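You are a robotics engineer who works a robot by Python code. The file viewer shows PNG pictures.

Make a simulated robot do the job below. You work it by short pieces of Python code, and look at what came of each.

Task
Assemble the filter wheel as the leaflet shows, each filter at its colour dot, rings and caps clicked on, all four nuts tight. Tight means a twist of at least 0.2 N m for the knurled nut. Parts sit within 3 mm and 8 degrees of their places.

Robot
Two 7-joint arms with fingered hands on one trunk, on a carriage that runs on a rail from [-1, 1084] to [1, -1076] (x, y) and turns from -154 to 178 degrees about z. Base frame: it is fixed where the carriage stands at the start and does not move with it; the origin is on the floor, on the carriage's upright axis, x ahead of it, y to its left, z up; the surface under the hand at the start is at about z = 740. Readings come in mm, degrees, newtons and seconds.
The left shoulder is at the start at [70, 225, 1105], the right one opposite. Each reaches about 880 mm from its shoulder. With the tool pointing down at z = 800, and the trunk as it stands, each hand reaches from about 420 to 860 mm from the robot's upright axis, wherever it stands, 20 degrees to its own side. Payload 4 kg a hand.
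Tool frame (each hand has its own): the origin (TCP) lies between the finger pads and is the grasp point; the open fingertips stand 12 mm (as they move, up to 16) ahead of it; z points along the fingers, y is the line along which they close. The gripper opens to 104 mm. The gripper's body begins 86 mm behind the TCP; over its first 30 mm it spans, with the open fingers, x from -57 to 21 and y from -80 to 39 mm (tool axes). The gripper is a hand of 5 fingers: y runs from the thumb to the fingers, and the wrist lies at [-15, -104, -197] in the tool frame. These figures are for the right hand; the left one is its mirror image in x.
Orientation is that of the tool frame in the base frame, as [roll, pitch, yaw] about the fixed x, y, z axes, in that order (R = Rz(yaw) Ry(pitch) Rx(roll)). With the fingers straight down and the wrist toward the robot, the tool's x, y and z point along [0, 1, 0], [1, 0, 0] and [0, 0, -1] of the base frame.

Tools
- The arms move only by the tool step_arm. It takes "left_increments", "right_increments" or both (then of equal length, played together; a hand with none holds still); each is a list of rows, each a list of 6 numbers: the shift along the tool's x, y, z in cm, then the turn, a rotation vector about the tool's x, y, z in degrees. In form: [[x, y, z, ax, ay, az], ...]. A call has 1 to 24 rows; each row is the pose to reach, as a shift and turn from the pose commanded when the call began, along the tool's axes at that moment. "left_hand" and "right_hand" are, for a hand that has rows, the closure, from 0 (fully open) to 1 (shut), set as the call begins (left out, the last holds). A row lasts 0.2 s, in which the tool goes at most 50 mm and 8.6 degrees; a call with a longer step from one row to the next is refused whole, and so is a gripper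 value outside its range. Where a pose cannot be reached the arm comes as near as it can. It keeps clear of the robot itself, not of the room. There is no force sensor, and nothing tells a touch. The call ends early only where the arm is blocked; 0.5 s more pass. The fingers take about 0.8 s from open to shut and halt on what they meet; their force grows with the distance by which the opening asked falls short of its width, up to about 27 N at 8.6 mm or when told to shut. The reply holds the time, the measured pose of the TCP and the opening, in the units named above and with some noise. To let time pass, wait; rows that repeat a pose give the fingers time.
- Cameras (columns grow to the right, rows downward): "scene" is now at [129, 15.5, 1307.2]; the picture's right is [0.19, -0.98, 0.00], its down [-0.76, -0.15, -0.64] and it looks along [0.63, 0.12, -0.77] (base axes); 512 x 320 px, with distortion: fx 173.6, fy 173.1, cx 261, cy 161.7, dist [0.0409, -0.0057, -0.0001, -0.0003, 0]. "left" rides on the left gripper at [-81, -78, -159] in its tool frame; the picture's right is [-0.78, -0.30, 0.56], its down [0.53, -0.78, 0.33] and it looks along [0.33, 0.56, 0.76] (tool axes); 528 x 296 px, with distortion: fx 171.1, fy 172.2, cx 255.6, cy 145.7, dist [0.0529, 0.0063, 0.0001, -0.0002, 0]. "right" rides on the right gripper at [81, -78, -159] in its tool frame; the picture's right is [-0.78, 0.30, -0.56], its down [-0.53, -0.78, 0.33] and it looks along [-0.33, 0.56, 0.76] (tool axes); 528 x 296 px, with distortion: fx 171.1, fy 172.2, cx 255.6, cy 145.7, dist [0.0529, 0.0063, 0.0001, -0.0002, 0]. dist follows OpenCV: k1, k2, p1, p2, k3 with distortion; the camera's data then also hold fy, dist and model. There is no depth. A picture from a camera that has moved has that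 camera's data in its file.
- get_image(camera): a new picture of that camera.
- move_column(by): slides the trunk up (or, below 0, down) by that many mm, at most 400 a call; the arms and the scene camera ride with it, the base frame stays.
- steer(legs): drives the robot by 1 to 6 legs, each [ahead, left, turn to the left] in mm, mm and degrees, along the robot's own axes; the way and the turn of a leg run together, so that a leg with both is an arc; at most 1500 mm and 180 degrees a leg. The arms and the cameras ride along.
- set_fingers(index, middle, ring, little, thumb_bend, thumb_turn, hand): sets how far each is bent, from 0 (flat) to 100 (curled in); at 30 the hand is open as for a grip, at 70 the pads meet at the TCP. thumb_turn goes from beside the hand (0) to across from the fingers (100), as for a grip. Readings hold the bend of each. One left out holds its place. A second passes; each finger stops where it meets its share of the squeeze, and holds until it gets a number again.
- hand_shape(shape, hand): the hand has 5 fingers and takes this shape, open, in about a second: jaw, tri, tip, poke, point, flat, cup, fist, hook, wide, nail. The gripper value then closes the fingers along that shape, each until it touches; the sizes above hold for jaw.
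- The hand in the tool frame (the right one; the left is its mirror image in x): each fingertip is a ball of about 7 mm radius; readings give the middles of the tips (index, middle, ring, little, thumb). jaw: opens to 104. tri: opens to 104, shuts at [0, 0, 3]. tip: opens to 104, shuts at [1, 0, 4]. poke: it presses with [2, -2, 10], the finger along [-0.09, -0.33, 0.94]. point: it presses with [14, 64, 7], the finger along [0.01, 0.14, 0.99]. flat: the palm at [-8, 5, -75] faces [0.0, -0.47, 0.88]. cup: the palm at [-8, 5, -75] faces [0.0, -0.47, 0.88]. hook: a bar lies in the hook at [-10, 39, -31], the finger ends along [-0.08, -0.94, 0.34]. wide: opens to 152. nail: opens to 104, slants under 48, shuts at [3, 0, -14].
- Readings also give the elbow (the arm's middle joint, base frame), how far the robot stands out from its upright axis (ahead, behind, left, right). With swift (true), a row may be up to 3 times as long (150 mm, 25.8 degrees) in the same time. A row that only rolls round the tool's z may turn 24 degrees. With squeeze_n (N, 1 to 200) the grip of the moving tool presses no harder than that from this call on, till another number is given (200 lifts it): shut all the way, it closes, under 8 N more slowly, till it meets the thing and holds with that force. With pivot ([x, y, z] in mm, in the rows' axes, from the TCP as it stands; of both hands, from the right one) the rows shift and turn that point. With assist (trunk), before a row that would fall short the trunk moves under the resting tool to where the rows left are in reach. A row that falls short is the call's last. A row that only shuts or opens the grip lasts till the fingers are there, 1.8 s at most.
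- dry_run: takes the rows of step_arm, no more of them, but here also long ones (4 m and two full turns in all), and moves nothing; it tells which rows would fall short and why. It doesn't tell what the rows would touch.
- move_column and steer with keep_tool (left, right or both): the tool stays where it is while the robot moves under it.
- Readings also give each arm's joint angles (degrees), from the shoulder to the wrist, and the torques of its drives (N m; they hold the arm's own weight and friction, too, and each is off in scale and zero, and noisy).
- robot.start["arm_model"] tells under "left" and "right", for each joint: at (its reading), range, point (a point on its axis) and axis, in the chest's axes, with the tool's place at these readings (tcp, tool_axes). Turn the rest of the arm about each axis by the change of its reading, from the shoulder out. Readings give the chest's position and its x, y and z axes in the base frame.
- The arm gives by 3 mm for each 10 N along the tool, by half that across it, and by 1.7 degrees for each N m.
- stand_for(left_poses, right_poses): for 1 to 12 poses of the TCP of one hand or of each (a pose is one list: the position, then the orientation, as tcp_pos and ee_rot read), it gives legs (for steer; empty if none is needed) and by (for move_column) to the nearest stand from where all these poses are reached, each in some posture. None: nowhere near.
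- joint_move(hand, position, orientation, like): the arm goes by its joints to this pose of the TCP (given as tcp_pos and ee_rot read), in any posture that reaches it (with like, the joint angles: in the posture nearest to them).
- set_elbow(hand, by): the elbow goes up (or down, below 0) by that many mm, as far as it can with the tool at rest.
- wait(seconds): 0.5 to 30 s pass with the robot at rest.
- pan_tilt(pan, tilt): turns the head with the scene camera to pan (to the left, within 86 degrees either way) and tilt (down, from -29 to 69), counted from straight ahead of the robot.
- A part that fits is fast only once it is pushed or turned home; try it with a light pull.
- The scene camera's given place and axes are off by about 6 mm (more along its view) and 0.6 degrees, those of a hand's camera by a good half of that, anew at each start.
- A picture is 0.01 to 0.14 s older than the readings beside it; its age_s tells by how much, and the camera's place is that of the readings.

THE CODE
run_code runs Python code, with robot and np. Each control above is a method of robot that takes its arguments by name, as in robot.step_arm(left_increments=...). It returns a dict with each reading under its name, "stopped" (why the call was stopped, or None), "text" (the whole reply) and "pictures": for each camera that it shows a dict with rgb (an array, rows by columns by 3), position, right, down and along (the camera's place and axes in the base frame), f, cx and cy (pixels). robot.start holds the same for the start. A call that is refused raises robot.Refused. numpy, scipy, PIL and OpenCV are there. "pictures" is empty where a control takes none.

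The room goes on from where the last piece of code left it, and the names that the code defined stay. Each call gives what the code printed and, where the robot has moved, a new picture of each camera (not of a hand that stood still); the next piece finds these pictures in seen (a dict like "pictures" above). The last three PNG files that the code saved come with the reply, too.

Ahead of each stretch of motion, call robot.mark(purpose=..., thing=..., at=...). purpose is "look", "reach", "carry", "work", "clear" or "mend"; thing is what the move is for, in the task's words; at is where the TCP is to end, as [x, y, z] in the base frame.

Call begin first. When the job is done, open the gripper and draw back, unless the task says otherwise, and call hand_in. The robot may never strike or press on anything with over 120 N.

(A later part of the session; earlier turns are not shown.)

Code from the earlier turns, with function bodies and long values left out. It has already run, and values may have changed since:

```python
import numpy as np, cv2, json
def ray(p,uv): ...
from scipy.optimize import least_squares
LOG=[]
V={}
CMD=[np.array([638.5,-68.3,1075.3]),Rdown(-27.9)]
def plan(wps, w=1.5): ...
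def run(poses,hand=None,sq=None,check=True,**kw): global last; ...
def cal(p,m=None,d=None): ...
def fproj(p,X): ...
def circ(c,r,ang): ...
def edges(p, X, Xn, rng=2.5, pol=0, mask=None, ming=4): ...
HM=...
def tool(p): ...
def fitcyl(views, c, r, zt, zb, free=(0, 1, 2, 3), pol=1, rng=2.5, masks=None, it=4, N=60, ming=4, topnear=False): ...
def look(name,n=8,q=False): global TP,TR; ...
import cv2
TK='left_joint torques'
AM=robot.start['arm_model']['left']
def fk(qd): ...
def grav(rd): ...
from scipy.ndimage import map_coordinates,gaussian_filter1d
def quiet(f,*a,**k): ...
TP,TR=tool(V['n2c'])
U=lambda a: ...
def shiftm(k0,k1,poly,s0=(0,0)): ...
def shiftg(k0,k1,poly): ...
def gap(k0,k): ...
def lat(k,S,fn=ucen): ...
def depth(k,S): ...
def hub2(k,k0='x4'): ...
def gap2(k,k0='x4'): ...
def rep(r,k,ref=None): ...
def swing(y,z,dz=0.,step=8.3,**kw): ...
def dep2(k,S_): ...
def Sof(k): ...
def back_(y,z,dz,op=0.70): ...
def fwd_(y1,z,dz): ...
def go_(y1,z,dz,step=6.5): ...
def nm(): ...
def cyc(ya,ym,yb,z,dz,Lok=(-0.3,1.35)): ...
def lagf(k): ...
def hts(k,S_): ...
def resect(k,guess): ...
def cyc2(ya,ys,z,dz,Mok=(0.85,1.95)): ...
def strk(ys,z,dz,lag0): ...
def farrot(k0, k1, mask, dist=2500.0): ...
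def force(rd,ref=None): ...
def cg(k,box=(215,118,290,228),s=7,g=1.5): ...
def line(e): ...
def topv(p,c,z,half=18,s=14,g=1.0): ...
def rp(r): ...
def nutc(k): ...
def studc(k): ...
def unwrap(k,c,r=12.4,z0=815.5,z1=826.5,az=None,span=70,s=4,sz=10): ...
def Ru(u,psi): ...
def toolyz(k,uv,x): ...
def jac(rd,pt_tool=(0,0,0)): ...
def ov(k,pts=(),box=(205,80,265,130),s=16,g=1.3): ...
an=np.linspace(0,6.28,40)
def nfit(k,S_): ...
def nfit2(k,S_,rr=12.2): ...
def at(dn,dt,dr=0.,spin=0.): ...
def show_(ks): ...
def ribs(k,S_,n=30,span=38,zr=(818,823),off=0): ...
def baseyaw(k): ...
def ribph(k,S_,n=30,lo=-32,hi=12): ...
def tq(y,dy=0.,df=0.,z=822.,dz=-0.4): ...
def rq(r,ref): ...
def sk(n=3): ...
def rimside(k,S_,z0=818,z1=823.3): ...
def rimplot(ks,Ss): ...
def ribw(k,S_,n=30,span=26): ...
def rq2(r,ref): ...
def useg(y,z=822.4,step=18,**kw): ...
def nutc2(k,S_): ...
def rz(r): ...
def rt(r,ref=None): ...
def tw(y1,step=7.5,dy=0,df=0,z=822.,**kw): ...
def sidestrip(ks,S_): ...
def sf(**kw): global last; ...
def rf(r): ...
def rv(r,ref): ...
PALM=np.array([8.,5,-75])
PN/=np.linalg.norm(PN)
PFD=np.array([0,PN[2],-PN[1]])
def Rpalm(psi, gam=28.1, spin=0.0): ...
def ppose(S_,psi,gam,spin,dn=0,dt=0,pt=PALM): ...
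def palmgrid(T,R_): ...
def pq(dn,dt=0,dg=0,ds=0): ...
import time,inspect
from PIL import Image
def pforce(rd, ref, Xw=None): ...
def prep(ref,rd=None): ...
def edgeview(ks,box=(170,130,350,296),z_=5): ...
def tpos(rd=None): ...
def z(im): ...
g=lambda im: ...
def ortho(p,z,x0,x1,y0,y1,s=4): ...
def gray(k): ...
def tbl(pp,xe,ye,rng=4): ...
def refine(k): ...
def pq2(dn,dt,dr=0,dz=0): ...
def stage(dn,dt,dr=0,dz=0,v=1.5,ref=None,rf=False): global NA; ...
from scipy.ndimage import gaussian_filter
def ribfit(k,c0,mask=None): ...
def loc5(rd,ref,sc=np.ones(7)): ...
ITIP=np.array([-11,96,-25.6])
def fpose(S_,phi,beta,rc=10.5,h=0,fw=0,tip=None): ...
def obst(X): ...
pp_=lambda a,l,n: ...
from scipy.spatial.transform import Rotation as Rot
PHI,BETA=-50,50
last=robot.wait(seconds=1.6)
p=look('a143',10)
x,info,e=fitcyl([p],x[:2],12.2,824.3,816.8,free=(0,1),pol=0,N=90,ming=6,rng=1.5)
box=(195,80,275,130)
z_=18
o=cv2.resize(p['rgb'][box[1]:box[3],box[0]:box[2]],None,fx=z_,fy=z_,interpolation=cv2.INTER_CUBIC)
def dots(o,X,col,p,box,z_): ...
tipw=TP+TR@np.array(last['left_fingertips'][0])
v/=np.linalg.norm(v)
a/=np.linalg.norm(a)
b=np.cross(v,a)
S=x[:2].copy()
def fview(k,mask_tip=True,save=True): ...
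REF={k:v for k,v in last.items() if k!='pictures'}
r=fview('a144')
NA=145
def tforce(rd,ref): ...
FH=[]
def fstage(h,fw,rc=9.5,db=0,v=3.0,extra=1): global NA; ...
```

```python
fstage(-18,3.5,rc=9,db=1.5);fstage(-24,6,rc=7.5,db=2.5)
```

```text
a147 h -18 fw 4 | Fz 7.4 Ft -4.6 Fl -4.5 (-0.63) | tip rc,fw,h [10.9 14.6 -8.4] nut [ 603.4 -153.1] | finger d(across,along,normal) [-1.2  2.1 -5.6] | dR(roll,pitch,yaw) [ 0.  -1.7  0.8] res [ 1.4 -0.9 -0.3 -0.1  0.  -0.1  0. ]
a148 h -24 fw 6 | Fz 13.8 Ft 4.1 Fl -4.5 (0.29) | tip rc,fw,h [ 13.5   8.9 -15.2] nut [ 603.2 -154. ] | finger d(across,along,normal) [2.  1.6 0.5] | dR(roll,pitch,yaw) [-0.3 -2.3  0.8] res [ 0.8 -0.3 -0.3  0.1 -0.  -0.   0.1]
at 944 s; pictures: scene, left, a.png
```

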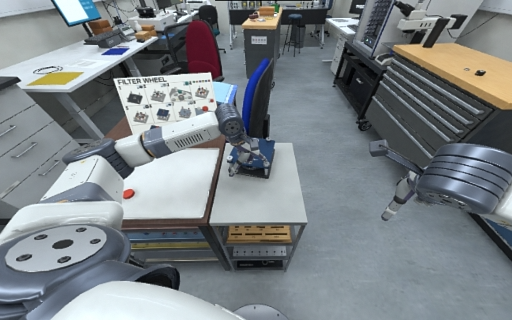

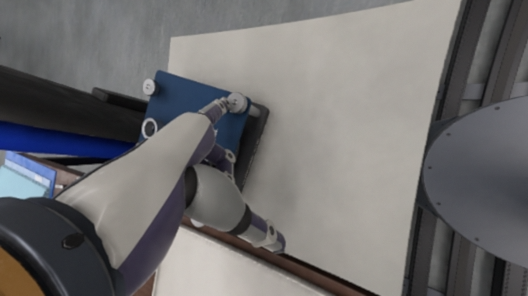

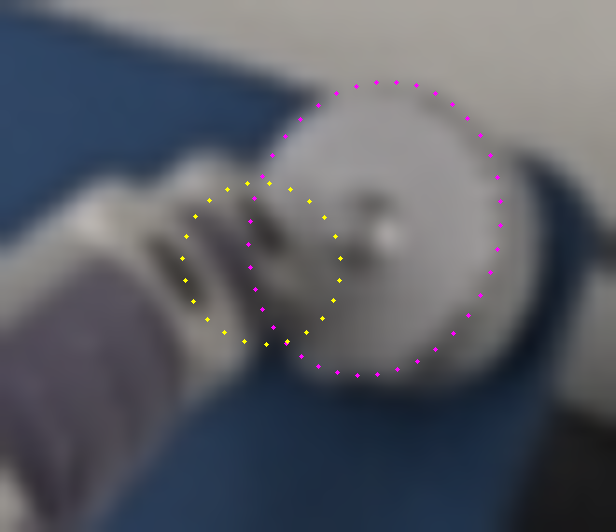

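```python
robot.mark(purpose='mend',thing='near-right knurled nut',at=[float(v) for v in fpose(S,PHI,72,10,0,-3)[0]])
S=np.array([603.2,-154.9])
wp=[(*fpose(S,PHI,52.5,17,-13,9),7),(*fpose(S,PHI,54,21,-4,8),7),(*fpose(S,PHI,60,17,8,3),9,6),(*fpose(S,PHI,72,9.5,8,-3),9,6),(*fpose(S,PHI,72,9.5,3,-3),4)]
BETA=72
run(plan(wp,w=1)+[fpose(S,PHI,72,9.5,3,-3)]*2);REF={k:v for k,v in last.items() if k!='pictures'}
look('a149',8);NA=150;r=fview('a149');print(r[0],r[1],'tip',r[2],'rc,fw,h',np.round(r[3],1),last['left_fingertips'][0],last['left_joint angles'])
```

```text
t 946.3 tcp [561.  -72.  882.2] yaw -50.1 rot [-136.1, -0.1, 39.8] cmd [561.1  -72.83 882.41] w 143.6  
a149 true [561.39 -73.55 882.68] yaw -50.13 tilt [-25.51  30.39] true-cmd [ 0.29 -0.71  0.26] dz -1.11
[ 604.03 -156.14] (57, 0.07) tip [ 608.02 -147.57  834.52] rc,fw,h [ 8.6 -4.   3.2] [-11.7, 95.9, -25.3] [70.6, 50.8, -65.9, 94.9, 80.8, -106.2, 19.0]
at 946 s; pictures: scene, left, a.png
```

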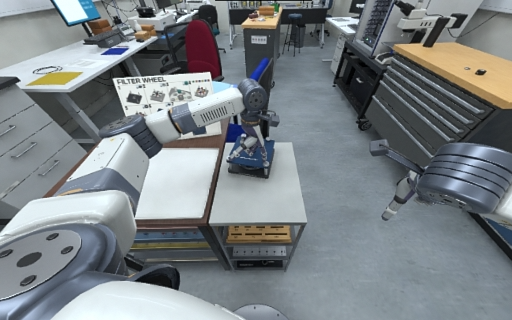

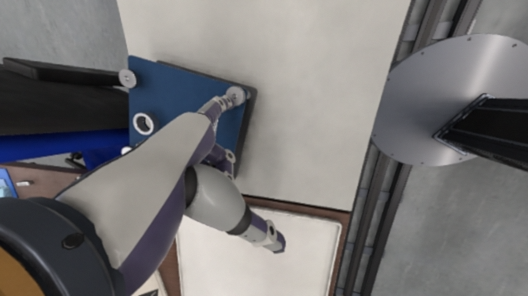

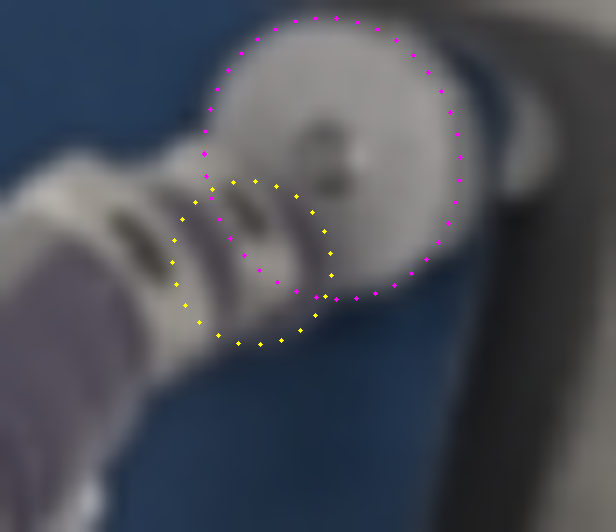

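```python
robot.mark(purpose='work',thing='near-right knurled nut',at=[float(v) for v in fpose(S,PHI,72,10,0,0)[0]])
for h,fw,db in ((-3,-3.3,0.3),(-10,-4,1.2),(-18,-4.8,2.2)):
    Fw,r=fstage(h,fw,rc=10.3,db=db)
    if r[3][1]>1 or np.hypot(*r[3][:2])>11.6 or r[3][2]<-4.5:break
```

```text
a150 h -3 fw -3 | Fz 5.6 Ft -0.6 Fl 0.3 (-0.10) | tip rc,fw,h [10.5 -5.2  0.4] nut [ 604.  -154.2] | finger d(across,along,normal) [ 0.7 -0.3  2.9] | dR(roll,pitch,yaw) [-0.2 -0.9  0. ] res [ 0.7 -0.2 -0.3 -0.2 -0.   0.  -0.1]
at 948 s; pictures: scene, left, a.png
```

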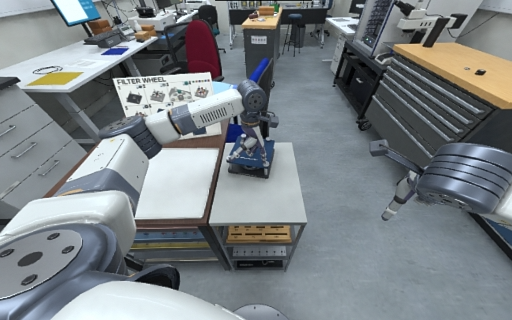

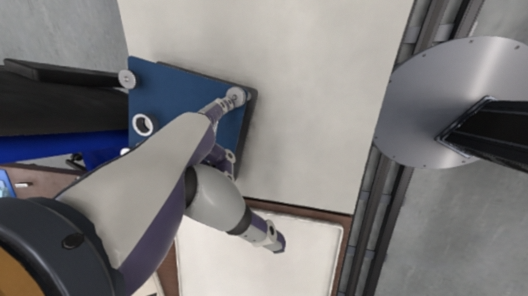

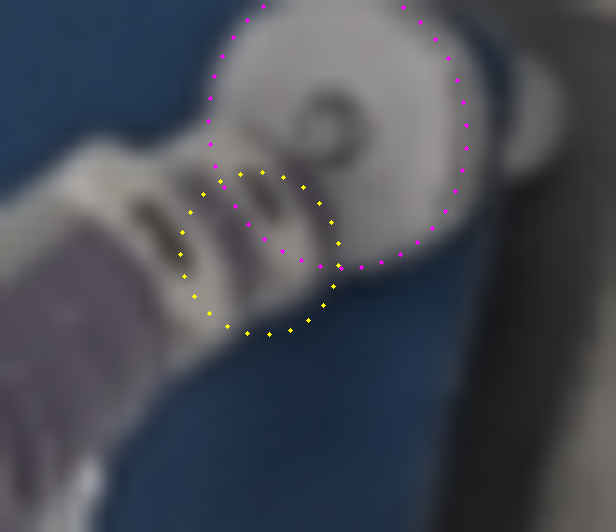

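```python
Fw,r=fstage(-9,-2.5,rc=9.0,db=0.5)
```

```text
a151 h -9 fw -2 | Fz 14.9 Ft 4.2 Fl -2.4 (0.28) | tip rc,fw,h [ 8.8 -4.4  0.6] nut [ 604.2 -153.7] | finger d(across,along,normal) [-0.7 -0.8  4.4] | dR(roll,pitch,yaw) [-0.1 -2.3  0.5] res [ 1.  -0.1 -0.6  0.2 -0.  -0.   0. ]
at 949 s; pictures: scene, a.png
```

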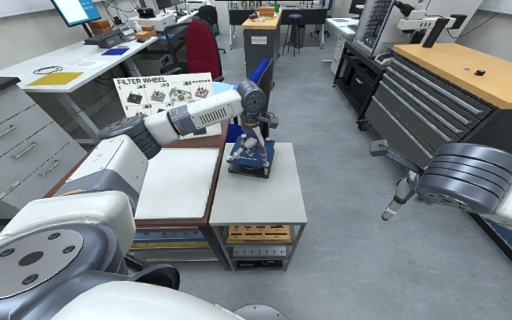

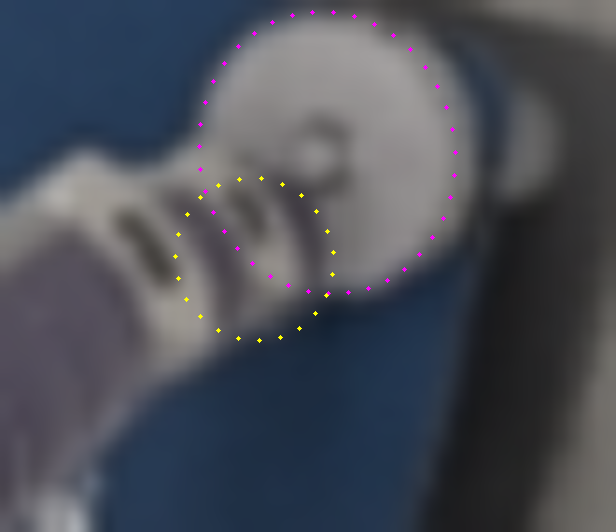

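```python
for h,fw,db in ((-15,-1.5,-1),(-16,1,-3)):
    Fw,r=fstage(h,fw,rc=9.3,db=db)
    if r[3][1]>2.5 or np.hypot(*r[3][:2])>11.6 or r[3][2]<-4.5 or np.array(last['left_fingertips'][0])@PN-ITIP@PN>12:break
```

```text
a152 h -15 fw -2 | Fz 0.6 Ft -8.2 Fl -5.8 (-8.24) | tip rc,fw,h [ 11.7   9.4 -13.1] nut [ 605.7 -154. ] | finger d(across,along,normal) [-1.   2.1 -6.6] | dR(roll,pitch,yaw) [ 0.5 -0.6  0.9] res [ 1.1 -0.2 -0.5 -0.2  0.1 -0.   0. ]
at 951 s; pictures: scene, right, left, a.png
```

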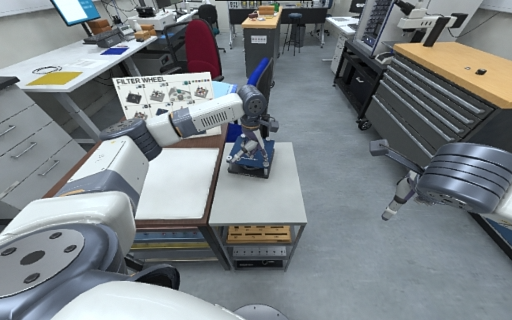

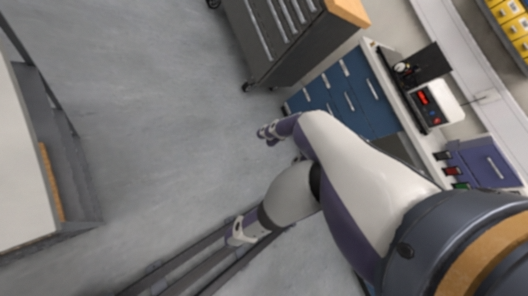

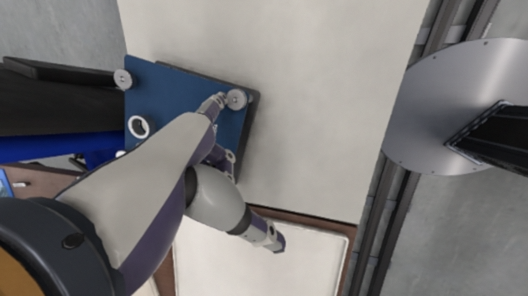

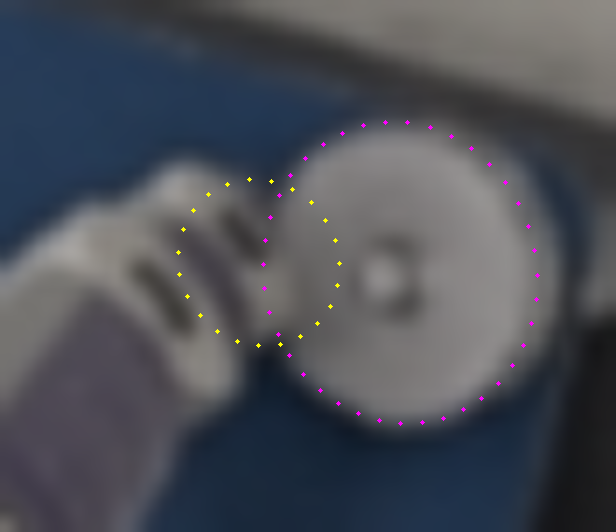

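```python
robot.mark(purpose='mend',thing='near-right knurled nut',at=[float(v) for v in fpose(S,PHI,71,12,40,4)[0]])
print(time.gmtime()[3:5])
for h in (-11,-7):
    fstage(h,-1.5,rc=9.3,db=-1,v=2)
p=V['a149'];pc=cal(p);T_,R_=tool(p)
g=p['rgb'];Image.fromarray(g[90:296,0:240]).resize((1440,1236),Image.LANCZOS).save('/tmp/b.png')
sil=np.array([[60,197],[80,182],[100,166],[120,154],[140,143],[160,128],[175,116],[187,112]],float)
rr=ray(pc,sil)@R_;c0=R_.T@(pc['position']-T_)
for xx in (-10,-20):print(xx,[(c0+r_*(xx-c0[0])/r_[0])[1:].round(0).tolist() for r_ in rr])
print(AM['range'])
```

```text
(15, 40)
a153 h -11 fw -2 | Fz 1.3 Ft -1.7 Fl -8.5 (-1.27) | tip rc,fw,h [ 15.7  -7.7 -11.2] nut [ 604.9 -154.1] | finger d(across,along,normal) [ 0.5 -1.3  7.1] | dR(roll,pitch,yaw) [ 0.6 -0.4  1.4] res [ 1.   0.2 -0.5 -0.1  0.   0.  -0. ]
a154 h -7 fw -2 | Fz -3.8 Ft -0.0 Fl -9.2 (-0.02) | tip rc,fw,h [ 16.8  -6.8 -11.9] nut [ 602.9 -155.5] | finger d(across,along,normal) [0.2 0.2 2.9] | dR(roll,pitch,yaw) [0.9 0.7 1.5] res [ 1.3 -1.  -0.5 -0.5  0.1 -0.   0.1]
-10 [[-38.0, -138.0], [-33.0, -135.0], [-25.0, -131.0], [-18.0, -126.0], [-9.0, -119.0], [7.0, -110.0], [24.0, -100.0], [35.0, -89.0]]
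-20 [[-43.0, -140.0], [-38.0, -138.0], [-32.0, -134.0], [-26.0, -130.0], [-18.0, -124.0], [-5.0, -116.0], [10.0, -107.0], [20.0, -98.0]]
[[-66.0, 170.0], [-23.0, 147.0], [-147.0, 147.0], [2.0, 144.0], [-164.0, 164.0], [-115.0, 115.0], [-172.0, 172.0]]
at 953 s; pictures: scene, left, a.png, b.png
```

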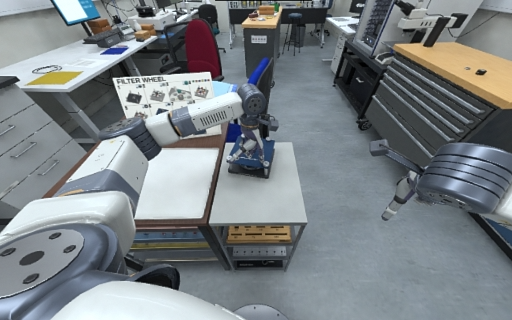

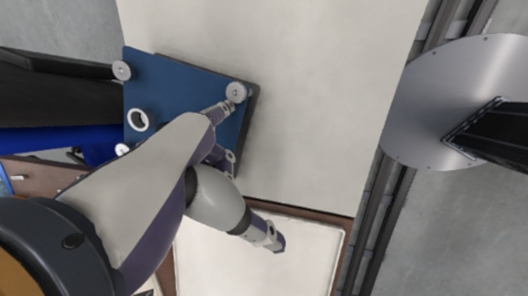

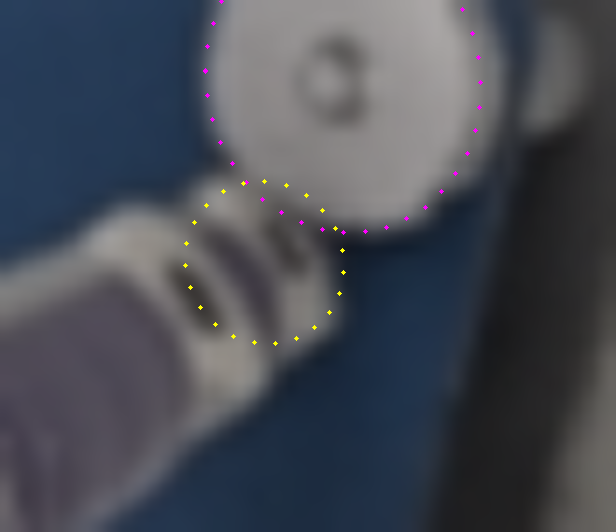

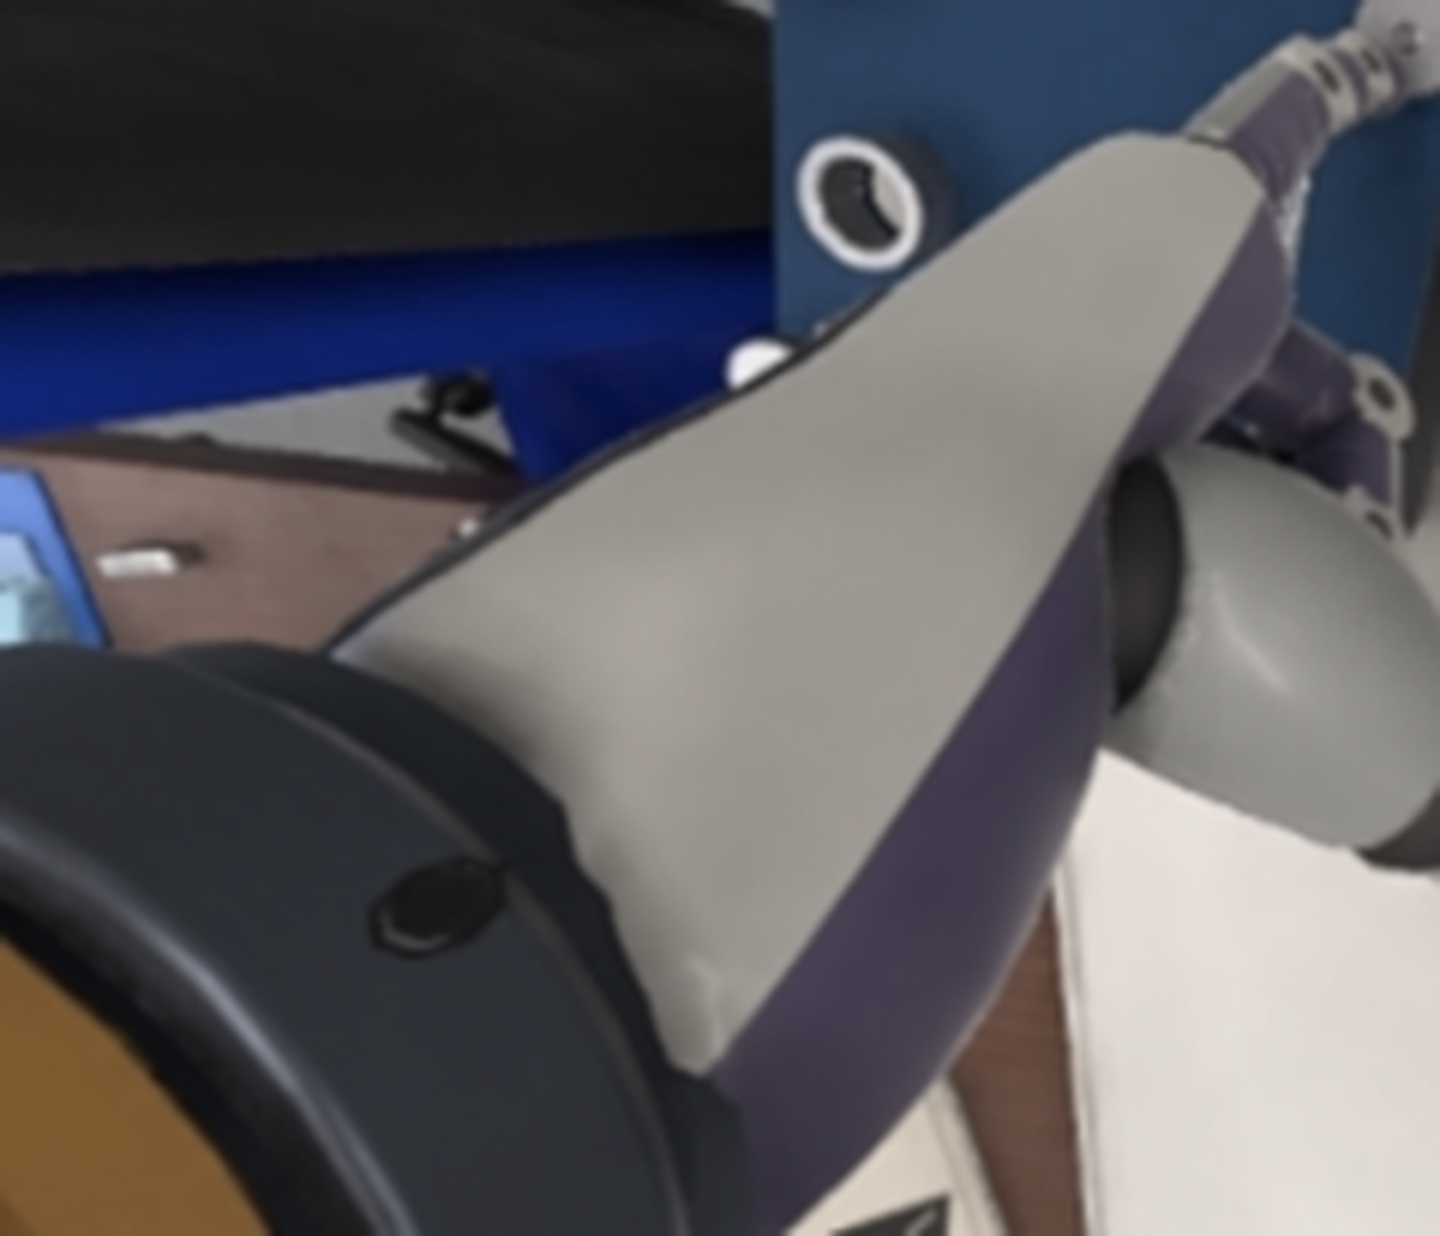

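```python
for h in (-4.5,-2,0.5):
    Fw,r=fstage(h,-2.5,rc=9.3,db=-1,v=1.5)
    if r[3][2]>-7:break
```

```text
a155 h -4 fw -2 | Fz -3.7 Ft 0.8 Fl -9.4 (0.81) | tip rc,fw,h [17.1 -7.4 -9.6] nut [ 604.2 -154.9] | finger d(across,along,normal) [0.2 0.2 2.9] | dR(roll,pitch,yaw) [1.1 1.  1.3] res [-0.   0.3  0.  -0.   0.   0.  -0. ]
a156 h -2 fw -2 | Fz -4.9 Ft 0.5 Fl -9.3 (0.55) | tip rc,fw,h [17.  -7.5 -8.4] nut [ 603.9 -153.9] | finger d(across,along,normal) [0.2 0.2 2.9] | dR(roll,pitch,yaw) [1.  1.  1.5] res [ 0.3 -0.5 -0.  -0.3  0.  -0.  -0.1]
a157 h 0 fw -2 | Fz -4.6 Ft 0.3 Fl -9.2 (0.29) | tip rc,fw,h [17.  -8.  -5.7] nut [ 604.1 -154.4] | finger d(across,along,normal) [0.2 0.2 2.9] | dR(roll,pitch,yaw) [1.  1.2 1.6] res [ 0.9 -0.1 -0.3 -0.5  0.1  0.  -0. ]
at 956 s; pictures: scene, left, a.png
```

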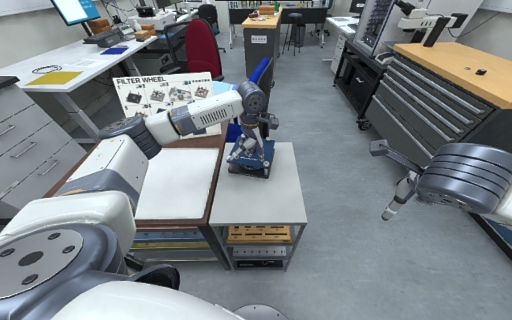

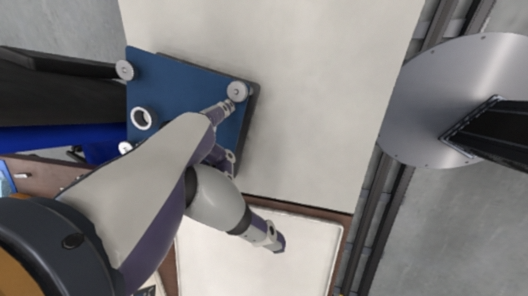

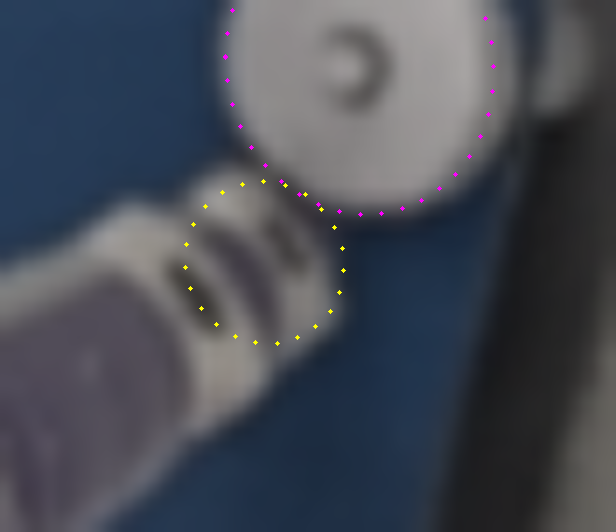

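```python
S_OLD=np.array([606.11,-158.96])
quiet(run,plan([(*fpose(S,PHI,71,18,-3,-7),5),(*fpose(S,PHI,70,18,15,-7),12),(*fpose(S,PHI,60,16,45,-5),20)],w=1))
last=robot.hand_shape(shape='flat',hand='left');print(last['left_bend'])
Ssave=S.copy();S=S_OLD;PSI,GAM,SPIN=-105,33,-10;hov=pq2(-16,2,-3,0);S=Ssave
robot.mark(purpose='reach',thing='near-right knurled nut',at=[float(v) for v in hov[0]])
pl=plan([(hov[0]+[0,15,105],hov[1],20,6.5)]);run(pl);print(last['left_bend'],last['left_fingertips'])
```

```text
[0.0, 3.0, 1.0, 5.0, 33.0, 6.0]
t 961.1 tcp [ 591.3 -145.4  869.4] yaw -114.1 rot [-175.3, 5.5, -23.6] cmd [ 590.15 -144.63  869.43] w 95.8  
[0.0, 0.0, 0.0, 0.0, 70.0, 0.0] [[-12.4, 96.7, -25.1], [11.1, 106.0, -18.7], [32.2, 98.1, -24.0], [55.3, 75.8, -36.7], [-39.7, 56.2, -47.2]]
at 961 s; pictures: scene, left
```

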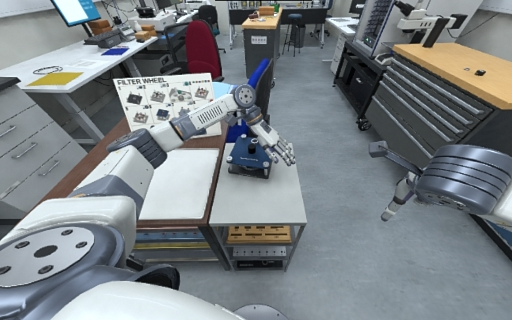

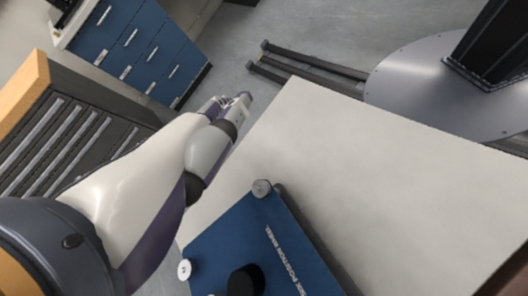

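```python
p=look('a158',6);x,info,e=fitcyl([p],S,12.2,824.3,816.8,free=(0,1),pol=0,N=90,ming=6,rng=2.5);print(x,info)
run(plan([(hov[0]+[0,3,20],hov[1],25),(hov[0],hov[1],10)],w=1)+[hov]*3);REF={k:v for k,v in last.items() if k!='pictures'}
look('a159',12)
def ribs(ks,c0,lo=100,hi=140):
    ims=[]
    for k in ks:
        x,info,e=ribfit(k,np.array(c0));x,info,e=ribfit(k,x[:2]);p=cal(V[k]);d=p['position'][:2]-x[:2];a0=np.degrees(np.arctan2(d[1],d[0]))
        im,A,Z=unwrap(k,x,az=a0,span=50);h=im-gaussian_filter(im,(0,24));pr=h[(Z>817.5)&(Z<823)].mean(0);m=(A>a0-24)&(A<a0+22)
        zc=(pr[m]*np.hanning(m.sum())*np.exp(1j*30*np.radians(A[m]))).sum()*4/m.sum()
        print(k,x[:2].round(2),info,'a0 %.1f'%a0,'phase %.1f amp %.1f'%((np.degrees(np.angle(zc))/30)%12,abs(zc)))
        ims.append(np.clip(128+8*h,0,255).astype(np.uint8))
    Image.fromarray(np.concatenate(ims,0)).resize((800,220*len(ks))).save('/tmp/a.png')
ribs(['a125'],(607.35,-158.6));ribs(['a141','a159'],(603.5,-155.2))
def edgeyaw(k,c):
    p=cal(V[k]);yw=-11
    for it in range(2):
        X=np.array([np.r_[c,807.2]+11*U(180+yw)+s_*U(90+yw) for s_ in np.linspace(22,85,40)]);e,n,ok=edges(p,X,X+U(180+yw),3,[0,0,-1],None,2)
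        r=ray(p,e[ok]);W=p['position']+r*((807.2-p['position'][2])/r[:,2])[:,None];a=np.polyfit(W[:,1],W[:,0],1);yw=-np.degrees(np.arctan(a[0]))
    return yw
print(edgeyaw('a159',(603.5,-155.2)))
```

```text
a158 true [ 591.17 -144.    869.42] yaw -114.04 tilt [-3.05  6.51] true-cmd [ 1.02  0.63 -0.01] dz -0.05
[ 604.13 -154.88   12.2   824.3   816.8 ] (61, 0.14)
t 963.2 tcp [ 590.1 -159.2  764.6] yaw -114.0 rot [-175.2, 5.5, -23.5] cmd [ 590.15 -159.63  764.43] w 95.8  
a159 true [ 590.91 -158.76  764.8 ] yaw -113.98 tilt [-2.9   6.51] true-cmd [0.76 0.87 0.36] dz -0.46
a125 [ 607.34 -158.62] (35, 0.11) a0 122.1 phase 7.4 amp 5.1
a141 [ 603.45 -155.25] (38, 0.1) a0 121.8 phase 4.4 amp 5.4
a159 [ 603.97 -154.29] (39, 0.07) a0 122.7 phase 11.4 amp 6.0
Traceback (most recent call last):
  File "code589", line 13, in <module>
    ribs(['a125'],(607.35,-158.6));ribs(['a141','a159'],(603.5,-155.2))
                                   ~~~~^^^^^^^^^^^^^^^^^^^^^^^^^^^^^^^^
  File "code589", line 12, in ribs
    Image.fromarray(np.concatenate(ims,0)).resize((800,220*len(ks))).save('/tmp/a.png')
                    ~~~~~~~~~~~~~~^^^^^^^
ValueError: all the input array dimensions except for the concatenation axis must match exactly, but along dimension 1, the array at index 0 has size 401 and the array at index 1 has size 400
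at 963 s; pictures: scene, left, a.png
```

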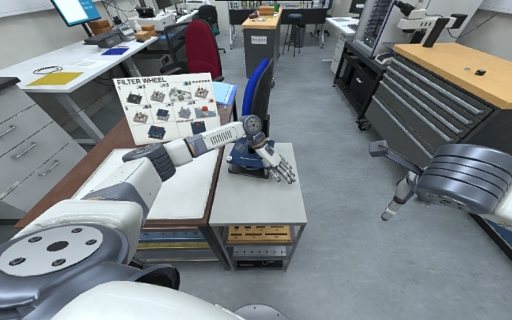

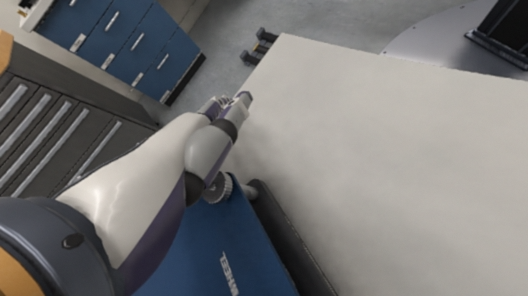

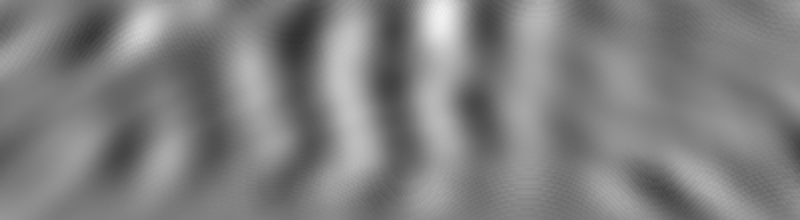

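```python
def edgeyaw(k,c):
    p=cal(V[k]);yw=-11
    for it in range(2):
        X=np.array([np.r_[c,807.2]+11*U(180+yw)+s_*U(90+yw) for s_ in np.linspace(22,85,40)]);e,n,ok=edges(p,X,X+U(180+yw),3,[0,0,-1],None,2)
        r=ray(p,e[ok]);W=p['position']+r*((807.2-p['position'][2])/r[:,2])[:,None];a=np.polyfit(W[:,1],W[:,0],1);yw=-np.degrees(np.arctan(a[0]))
    return yw
print(edgeyaw('a141',(603.5,-155.2)),edgeyaw('a159',(604,-154.3)))
def ribs(k,c0):
    x,info,e=ribfit(k,np.array(c0));x,info,e=ribfit(k,x[:2]);p=cal(V[k]);d=p['position'][:2]-x[:2];a0=np.degrees(np.arctan2(d[1],d[0]))
    im,A,Z=unwrap(k,x,az=a0,span=50);h=im-gaussian_filter(im,(0,24));pr=h[(Z>817.5)&(Z<823)].mean(0);m=(A>a0-24)&(A<a0+22)
    zc=(pr[m]*np.hanning(m.sum())*np.exp(1j*30*np.radians(A[m]))).sum()*4/m.sum();yw=edgeyaw(k,x[:2]);ph=np.degrees(np.angle(zc))/30
    print(k,x[:2].round(2),info,'a0 %.1f'%a0,'phase %.1f amp %.1f  yaw %.1f  rel %.1f'%(ph%12,abs(zc),yw,(ph-yw)%12));return x[:2]
for k in ('a124','a125'):ribs(k,(607.3,-158.6))
for k in ('a140','a141','a159'):ribs(k,(603.7,-155))
def mkref(k,boxes):
    p=cal(V[k]);g=V[k]['rgb'].astype(float).mean(2);g=np.log(gaussian_filter(g,0.6)+10);out=[]
    for (u0,v0,u1,v1),z in boxes:
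        uv=np.array([(u,v) for v in range(v0,v1) for u in range(u0,u1)],float);r=ray(p,uv);X=p['position']+r*((z-p['position'][2])/r[:,2])[:,None]
        out.append((X,g[uv[:,1].astype(int),uv[:,0].astype(int)]))
    return out
def relpos(k,ref,d0=(0,0,0)):
    g=np.log(gaussian_filter(V[k]['rgb'].astype(float).mean(2),0.6)+10);best=None
    def rs(d):
        pp=cal(V[k],d=np.r_[d,0,0,0]);o=[]
        for X,g0 in ref:
            u=fproj(pp,X);v=map_coordinates(g,[u[:,1],u[:,0]],order=1,mode='nearest');ok=(u[:,1]<294)&~HM[np.clip(u[:,1],0,295).astype(int),np.clip(u[:,0],0,527).astype(int)]
            if ok.sum()<20:o.append(np.zeros(len(v)));continue
            A_=np.c_[g0[ok],np.ones(ok.sum())];c=np.linalg.lstsq(A_,v[ok],rcond=None)[0];e=np.zeros(len(v));e[ok]=v[ok]-A_@c;o.append(e/max(abs(c[0]),0.5))
        return np.concatenate(o+[0.01*d])
    for dd in ([0,0,0],[2,2,0],[-2,2,0],[2,-2,0],[-2,-2,0]):
        s=least_squares(rs,np.array(d0,float)+dd,diff_step=None,x_scale=1.0,jac='3-point')
        if best is None or s.cost<best.cost:best=s
    return best.x,best.cost
HM=np.zeros((296,528),np.uint8);cv2.fillPoly(HM,[np.array([[0,190],[185,105],[245,85],[256,97],[240,135],[224,168],[208,190],[200,206],[186,212],[165,250],[135,296],[0,296]])],1);HM=HM>0
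RF=mkref('a159',[((216,247,240,290),811),((247,174,274,205),752)])
o=cv2.resize(V['a159']['rgb'][150:296,190:300],None,fx=6,fy=6,interpolation=cv2.INTER_CUBIC)
for b in ((216,247,240,290),(247,174,274,205)):cv2.rectangle(o,((b[0]-190)*6,(b[1]-150)*6),((b[2]-190)*6,(b[3]-150)*6),(255,255,0),1)
Image.fromarray(o).save('/tmp/a.png')
S=np.array([603.97,-154.29])
for k in ['a125','a126','a127','a128','a131','a132','a133','a134','a135','a136','a137','a138','a139','a141']:
    d,c=relpos(k,RF,(-3,4,0) if k<'a136' else (0,1,0));T_,R_=tool(V[k]);T_=T_+d;loc=R_.T@(np.r_[S,824.3]+12*U(-105)-T_)-PALM
    print(k,d.round(1),'%.2f'%c,'rim in palm',np.round([loc[0],loc@PFD,loc@PN],1))
```

```text
-11.647839496742646 -11.545496929033943
a124 [ 607.35 -158.63] (35, 0.1) a0 122.1 phase 7.4 amp 5.0  yaw -12.8  rel 8.3
a125 [ 607.34 -158.62] (35, 0.11) a0 122.1 phase 7.4 amp 5.1  yaw -12.8  rel 8.2
a140 [ 603.92 -155.88] (39, 0.14) a0 121.8 phase 4.3 amp 4.9  yaw -11.6  rel 3.9
a141 [ 603.45 -155.25] (38, 0.1) a0 121.8 phase 4.4 amp 5.4  yaw -11.6  rel 4.0
a159 [ 603.97 -154.29] (39, 0.07) a0 122.7 phase 11.4 amp 6.0  yaw -11.5  rel 11.0
a125 [-3.7  5.1  3.3] 3.12 rim in palm [ 0.2  1.9 17.2]
a126 [-2.9  4.9  2.8] 9.81 rim in palm [ 0.5  2.5 -0.6]
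a127 [-3.5  5.6  2.9] 11.55 rim in palm [ 2.   2.3 -6.7]
a128 [-1.2  4.2  1.8] 10.51 rim in palm [ 0.8  1.2 -8.6]
a131 [-2.4  4.8  2.3] 13.59 rim in palm [10.5 -0.5 -8.7]
a132 [-2.3  4.3  1.2] 13.78 rim in palm [10.7 -0.8 -8.8]
a133 [-1.2  3.6  2.2] 11.94 rim in palm [11.2 -0.7 -8.8]
a134 [-2.7  4.6  1.7] 12.99 rim in palm [11.6 -0.7 -8.9]
a135 [-1.3  3.1  2.2] 15.09 rim in palm [11.9 -0.7 -8.8]
a136 [-0.3  2.2  1. ] 11.59 rim in palm [12.  -1.4 -9.1]
a137 [ 0.8 -1.1  0. ] 8.88 rim in palm [12.  -2.9 -9.8]
a138 [0.6 0.2 0.3] 11.76 rim in palm [12.2 -3.7 -9.7]
a139 [ 1.1 -0.5  0.7] 11.97 rim in palm [ 12.  -6. -10.]
a141 [ 1.1  0.7 -0.7] 0.96 rim in palm [-2.1  1.1 15.9]
at 963 s; pictures: a.png
```

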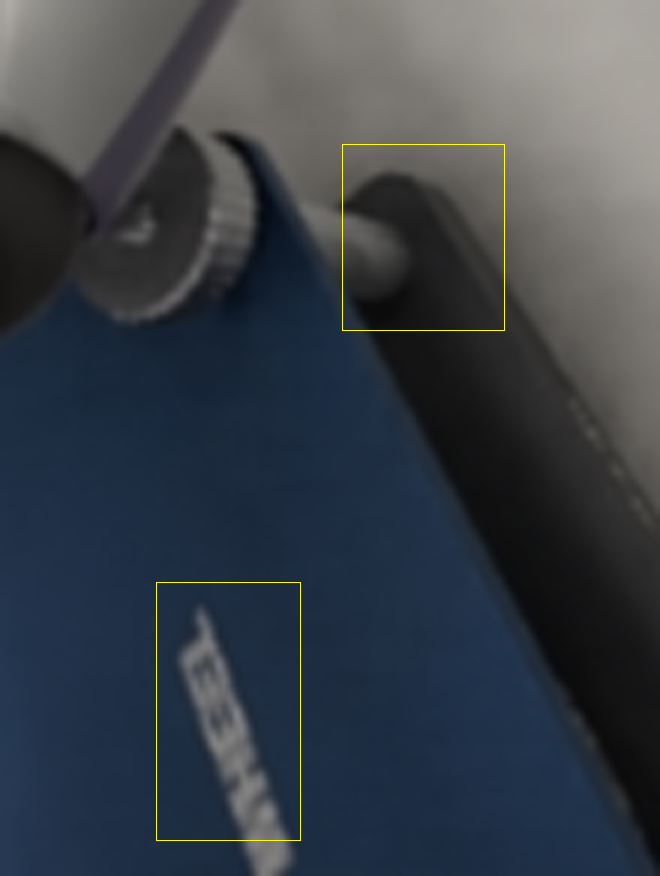

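```python
def mkref2(k,polys):
    p=cal(V[k]);g=np.log(gaussian_filter(V[k]['rgb'].astype(float).mean(2),0.6)+10);out=[]
    for poly,z in polys:
        m=np.zeros((296,528),np.uint8);cv2.fillPoly(m,[np.array(poly)],1);v,u=np.nonzero(m);uv=np.c_[u,v].astype(float);r=ray(p,uv);X=p['position']+r*((z-p['position'][2])/r[:,2])[:,None]
        out.append((X,g[v,u]))
    return out
def relpos2(k,ref,d0=(0,0,0,0),starts=((0,0),(1.5,1.5),(-1.5,1.5),(1.5,-1.5),(-1.5,-1.5))):
    g=np.log(gaussian_filter(V[k]['rgb'].astype(float).mean(2),0.6)+10);best=None;pp=cal(V[k]);c0=np.r_[S,824.3]
    def rs(d):
        Q=Rot.from_euler('z',d[3],degrees=True).as_matrix();o=[]
        for X,g0 in ref:
            u=fproj(pp,(X-c0)@Q.T+c0+d[:3]);v=map_coordinates(g,[u[:,1],u[:,0]],order=1,mode='nearest');ok=(u[:,1]<294)&~HM[np.clip(u[:,1],0,295).astype(int),np.clip(u[:,0],0,527).astype(int)]
            if ok.sum()<20:o.append(np.zeros(len(v)));continue
            A_=np.c_[g0[ok],np.ones(ok.sum()),X[ok,0]-X[0,0],X[ok,1]-X[0,1]];c=np.linalg.lstsq(A_,v[ok],rcond=None)[0];e=np.zeros(len(v));e[ok]=v[ok]-A_@c;o.append(e/max(abs(c[0]),0.5))
        return np.concatenate(o+[d*[0.01,0.01,0.1,0.01]])
    for dd in starts:
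        s=least_squares(rs,np.array(d0,float)+[dd[0],dd[1],0,0],jac='3-point',loss='soft_l1',f_scale=0.05)
        if best is None or s.cost<best.cost:best=s
    T_,R_=tool(V[k]);loc=R_.T@(c0+best.x[:3]+12*U(PSI)-T_)-PALM
    return best.x,best.cost,np.array([loc[0],loc@PFD,loc@PN])
POLY=[([(216,247),(228,247),(242,290),(228,290)],811),([(250,174),(264,174),(274,192),(264,196),(252,184)],752),([(266,196),(275,192),(338,288),(326,292)],752)]
RF=mkref2('a159',POLY)
o=cv2.resize(V['a159']['rgb'][150:296,190:350],None,fx=6,fy=6,interpolation=cv2.INTER_CUBIC)
for b,_ in POLY:cv2.polylines(o,[(np.array(b)-[190,150])*6],True,(255,255,0),1)
Image.fromarray(o).save('/tmp/a.png')
for k in ['a125','a126','a127','a128','a131','a132','a133','a134','a135','a136','a137','a138','a139','a141']:
    d,c,loc=relpos2(k,RF,(3,-4,0,1.7) if k<'a136' else (0,-1,0,0.3));print(k,d.round(1),'%.2f'%c,'rim in palm',loc.round(1))
```

```text
a125 [ 3.6 -5.  -1.   1.8] 0.87 rim in palm [-0.1  0.7 15.4]
a126 [ 2.8 -4.  -0.5  2. ] 1.37 rim in palm [-0.2  0.7 -2.2]
a127 [ 3.1 -4.6 -0.2  2.1] 1.37 rim in palm [ 0.9  0.3 -8.5]
a128 [ 1.2 -3.8 -0.1  1.8] 1.73 rim in palm [ 0.6  0.  -9.9]
a131 [ 1.7 -4.3  0.1  1.8] 2.94 rim in palm [  9.5  -1.9 -10.5]
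a132 [ 1.8 -4.1  0.8  1.9] 3.29 rim in palm [ 10.   -1.9 -10.5]
a133 [ 0.7 -3.3  0.1  2. ] 2.89 rim in palm [ 10.4  -2.1 -10.6]
a134 [ 1.8 -4.   0.8  1.8] 3.14 rim in palm [ 10.4  -2.2 -10.7]
a135 [ 0.7 -2.6  0.1  1.9] 3.13 rim in palm [ 10.9  -2.1 -10.6]
a136 [-0.4 -1.8  0.7  1.3] 2.80 rim in palm [ 11.1  -2.4 -10.5]
a137 [-1.6  1.6  0.7 -0.1] 3.49 rim in palm [ 11.   -3.3 -10.4]
a138 [-1.6  0.3  0.7  0. ] 3.68 rim in palm [ 11.1  -4.3 -10.4]
a139 [-1.9  0.9 -0.1 -0.1] 3.60 rim in palm [ 11.2  -6.3 -10.4]
a141 [-0.9 -0.7  0.4  0. ] 0.51 rim in palm [-1.9  1.2 16.1]
at 963 s; pictures: a.png
```

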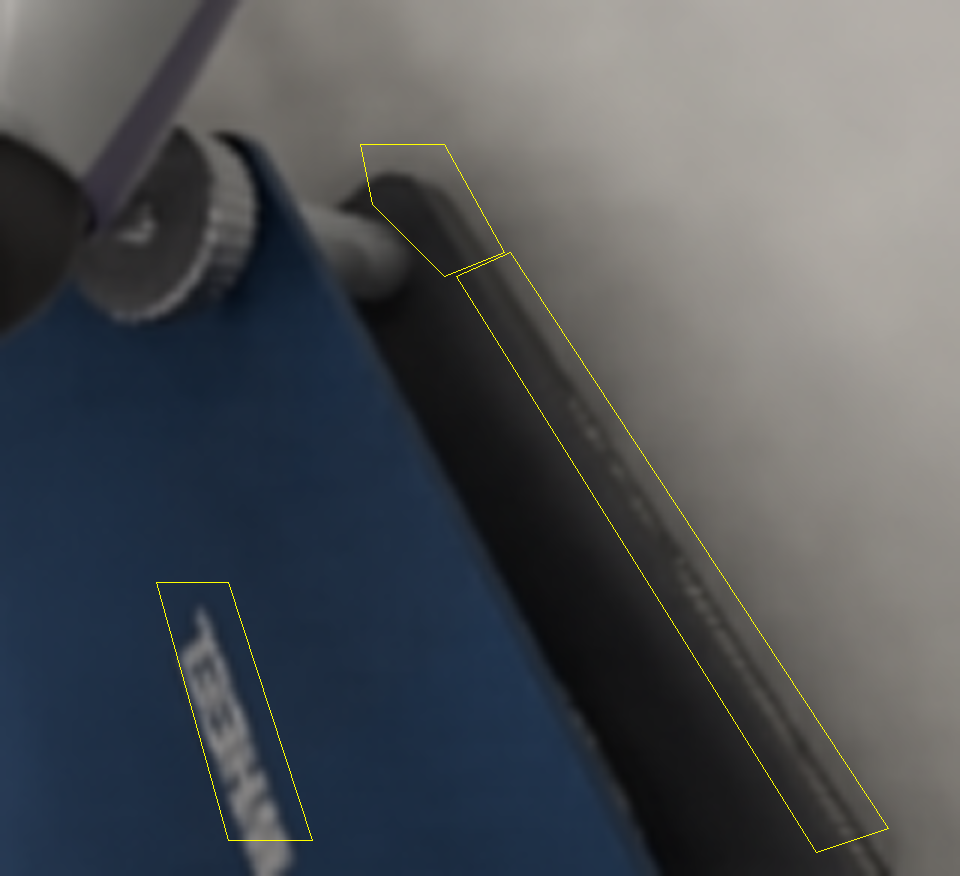

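```python
p=V['a143'];pc=cal(p);T_,R_=tool(p);c0=R_.T@(pc['position']-T_)
def pal(v):v=np.asarray(v)-PALM;return np.round([v[0],v@PFD,v@PN],1)
def hit(uv,xx):
    r_=ray(pc,[uv])[0]@R_;return c0+r_*(xx-c0[0])/r_[0]
print('cam',pal(c0))
for nme,uv,xx in (('PIP pin',(220.4,102.0),-17.5),('DIP pin',(228.1,100.0),-18),('base ring dorsal',(199.5,112.7),-13),('base pad radial',(205,112.5),-17),('base palmar sil',(212.3,123.5),-5),('PIP palmar sil',(220.8,113),-6),('palm pad',(215,138),-10)):
    print(nme,pal(hit(uv,xx)))
box=(180,85,260,175);z_=12
o=cv2.resize(p['rgb'][box[1]:box[3],box[0]:box[2]],None,fx=z_,fy=z_,interpolation=cv2.INTER_CUBIC);o=(255*(o/255.)**0.7).astype(np.uint8)
for n_,col in ((-10,(255,255,0)),(0,(0,255,0)),(-20,(255,0,0))):
    dots(o,np.array([T_+R_@pp_(-17,l,n_) for l in range(0,111,10)]),col,pc,box,z_)
Image.fromarray(o).save('/tmp/a.png')
seen_=set()
for L_ in LOG:
    r=L_['r']
    if r.get('left_shape') in('jaw','tri','tip','fingers'):
        k=(r['left_shape'],int(r['left_bend'][0]//8))
        if k not in seen_ and r['left_shape']=='tri':seen_.add(k);print(k,r['left_bend'][:2],pal(r['left_fingertips'][0]),pal(r['left_fingertips'][1]))
for v in ([11.1,106,-18.7],[11.3,51.3,8.9],[12.2,13.9,3.9],[10.9,-20.6,-35.7]):print(pal(v))
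```

```text
cam [ -89.4 -105.9  -31.5]
PIP pin [-25.5  69.3 -10.6]
DIP pin [-26.   91.7  -4. ]
base ring dorsal [-21.   27.8 -19.9]
base pad radial [-25.   27.  -17.3]
base palmar sil [-13.   45.9  -3.4]
PIP palmar sil [-14.   77.4  -0.5]
palm pad [-18.   20.2   2.4]
('tri', 3) [31.0, 30.0] [-16.4  84.   43.9] [ 1.1 84.8 43.6]
('tri', 6) [50.0, 50.0] [-17.1  62.1  56.4] [ 1.2 62.5 56.6]
('tri', 7) [58.0, 59.0] [-15.8  52.   61.8] [ 1.  52.  62.1]
('tri', 8) [65.0, 65.0] [-17.2  44.7  65. ] [ 2.  45.  64.9]
[  3.1 115.6   2.1]
[ 3.3 80.4 52.2]
[ 4.2 45.  65.4]
[ 2.9 -4.1 46.7]
at 963 s; pictures: a.png
```

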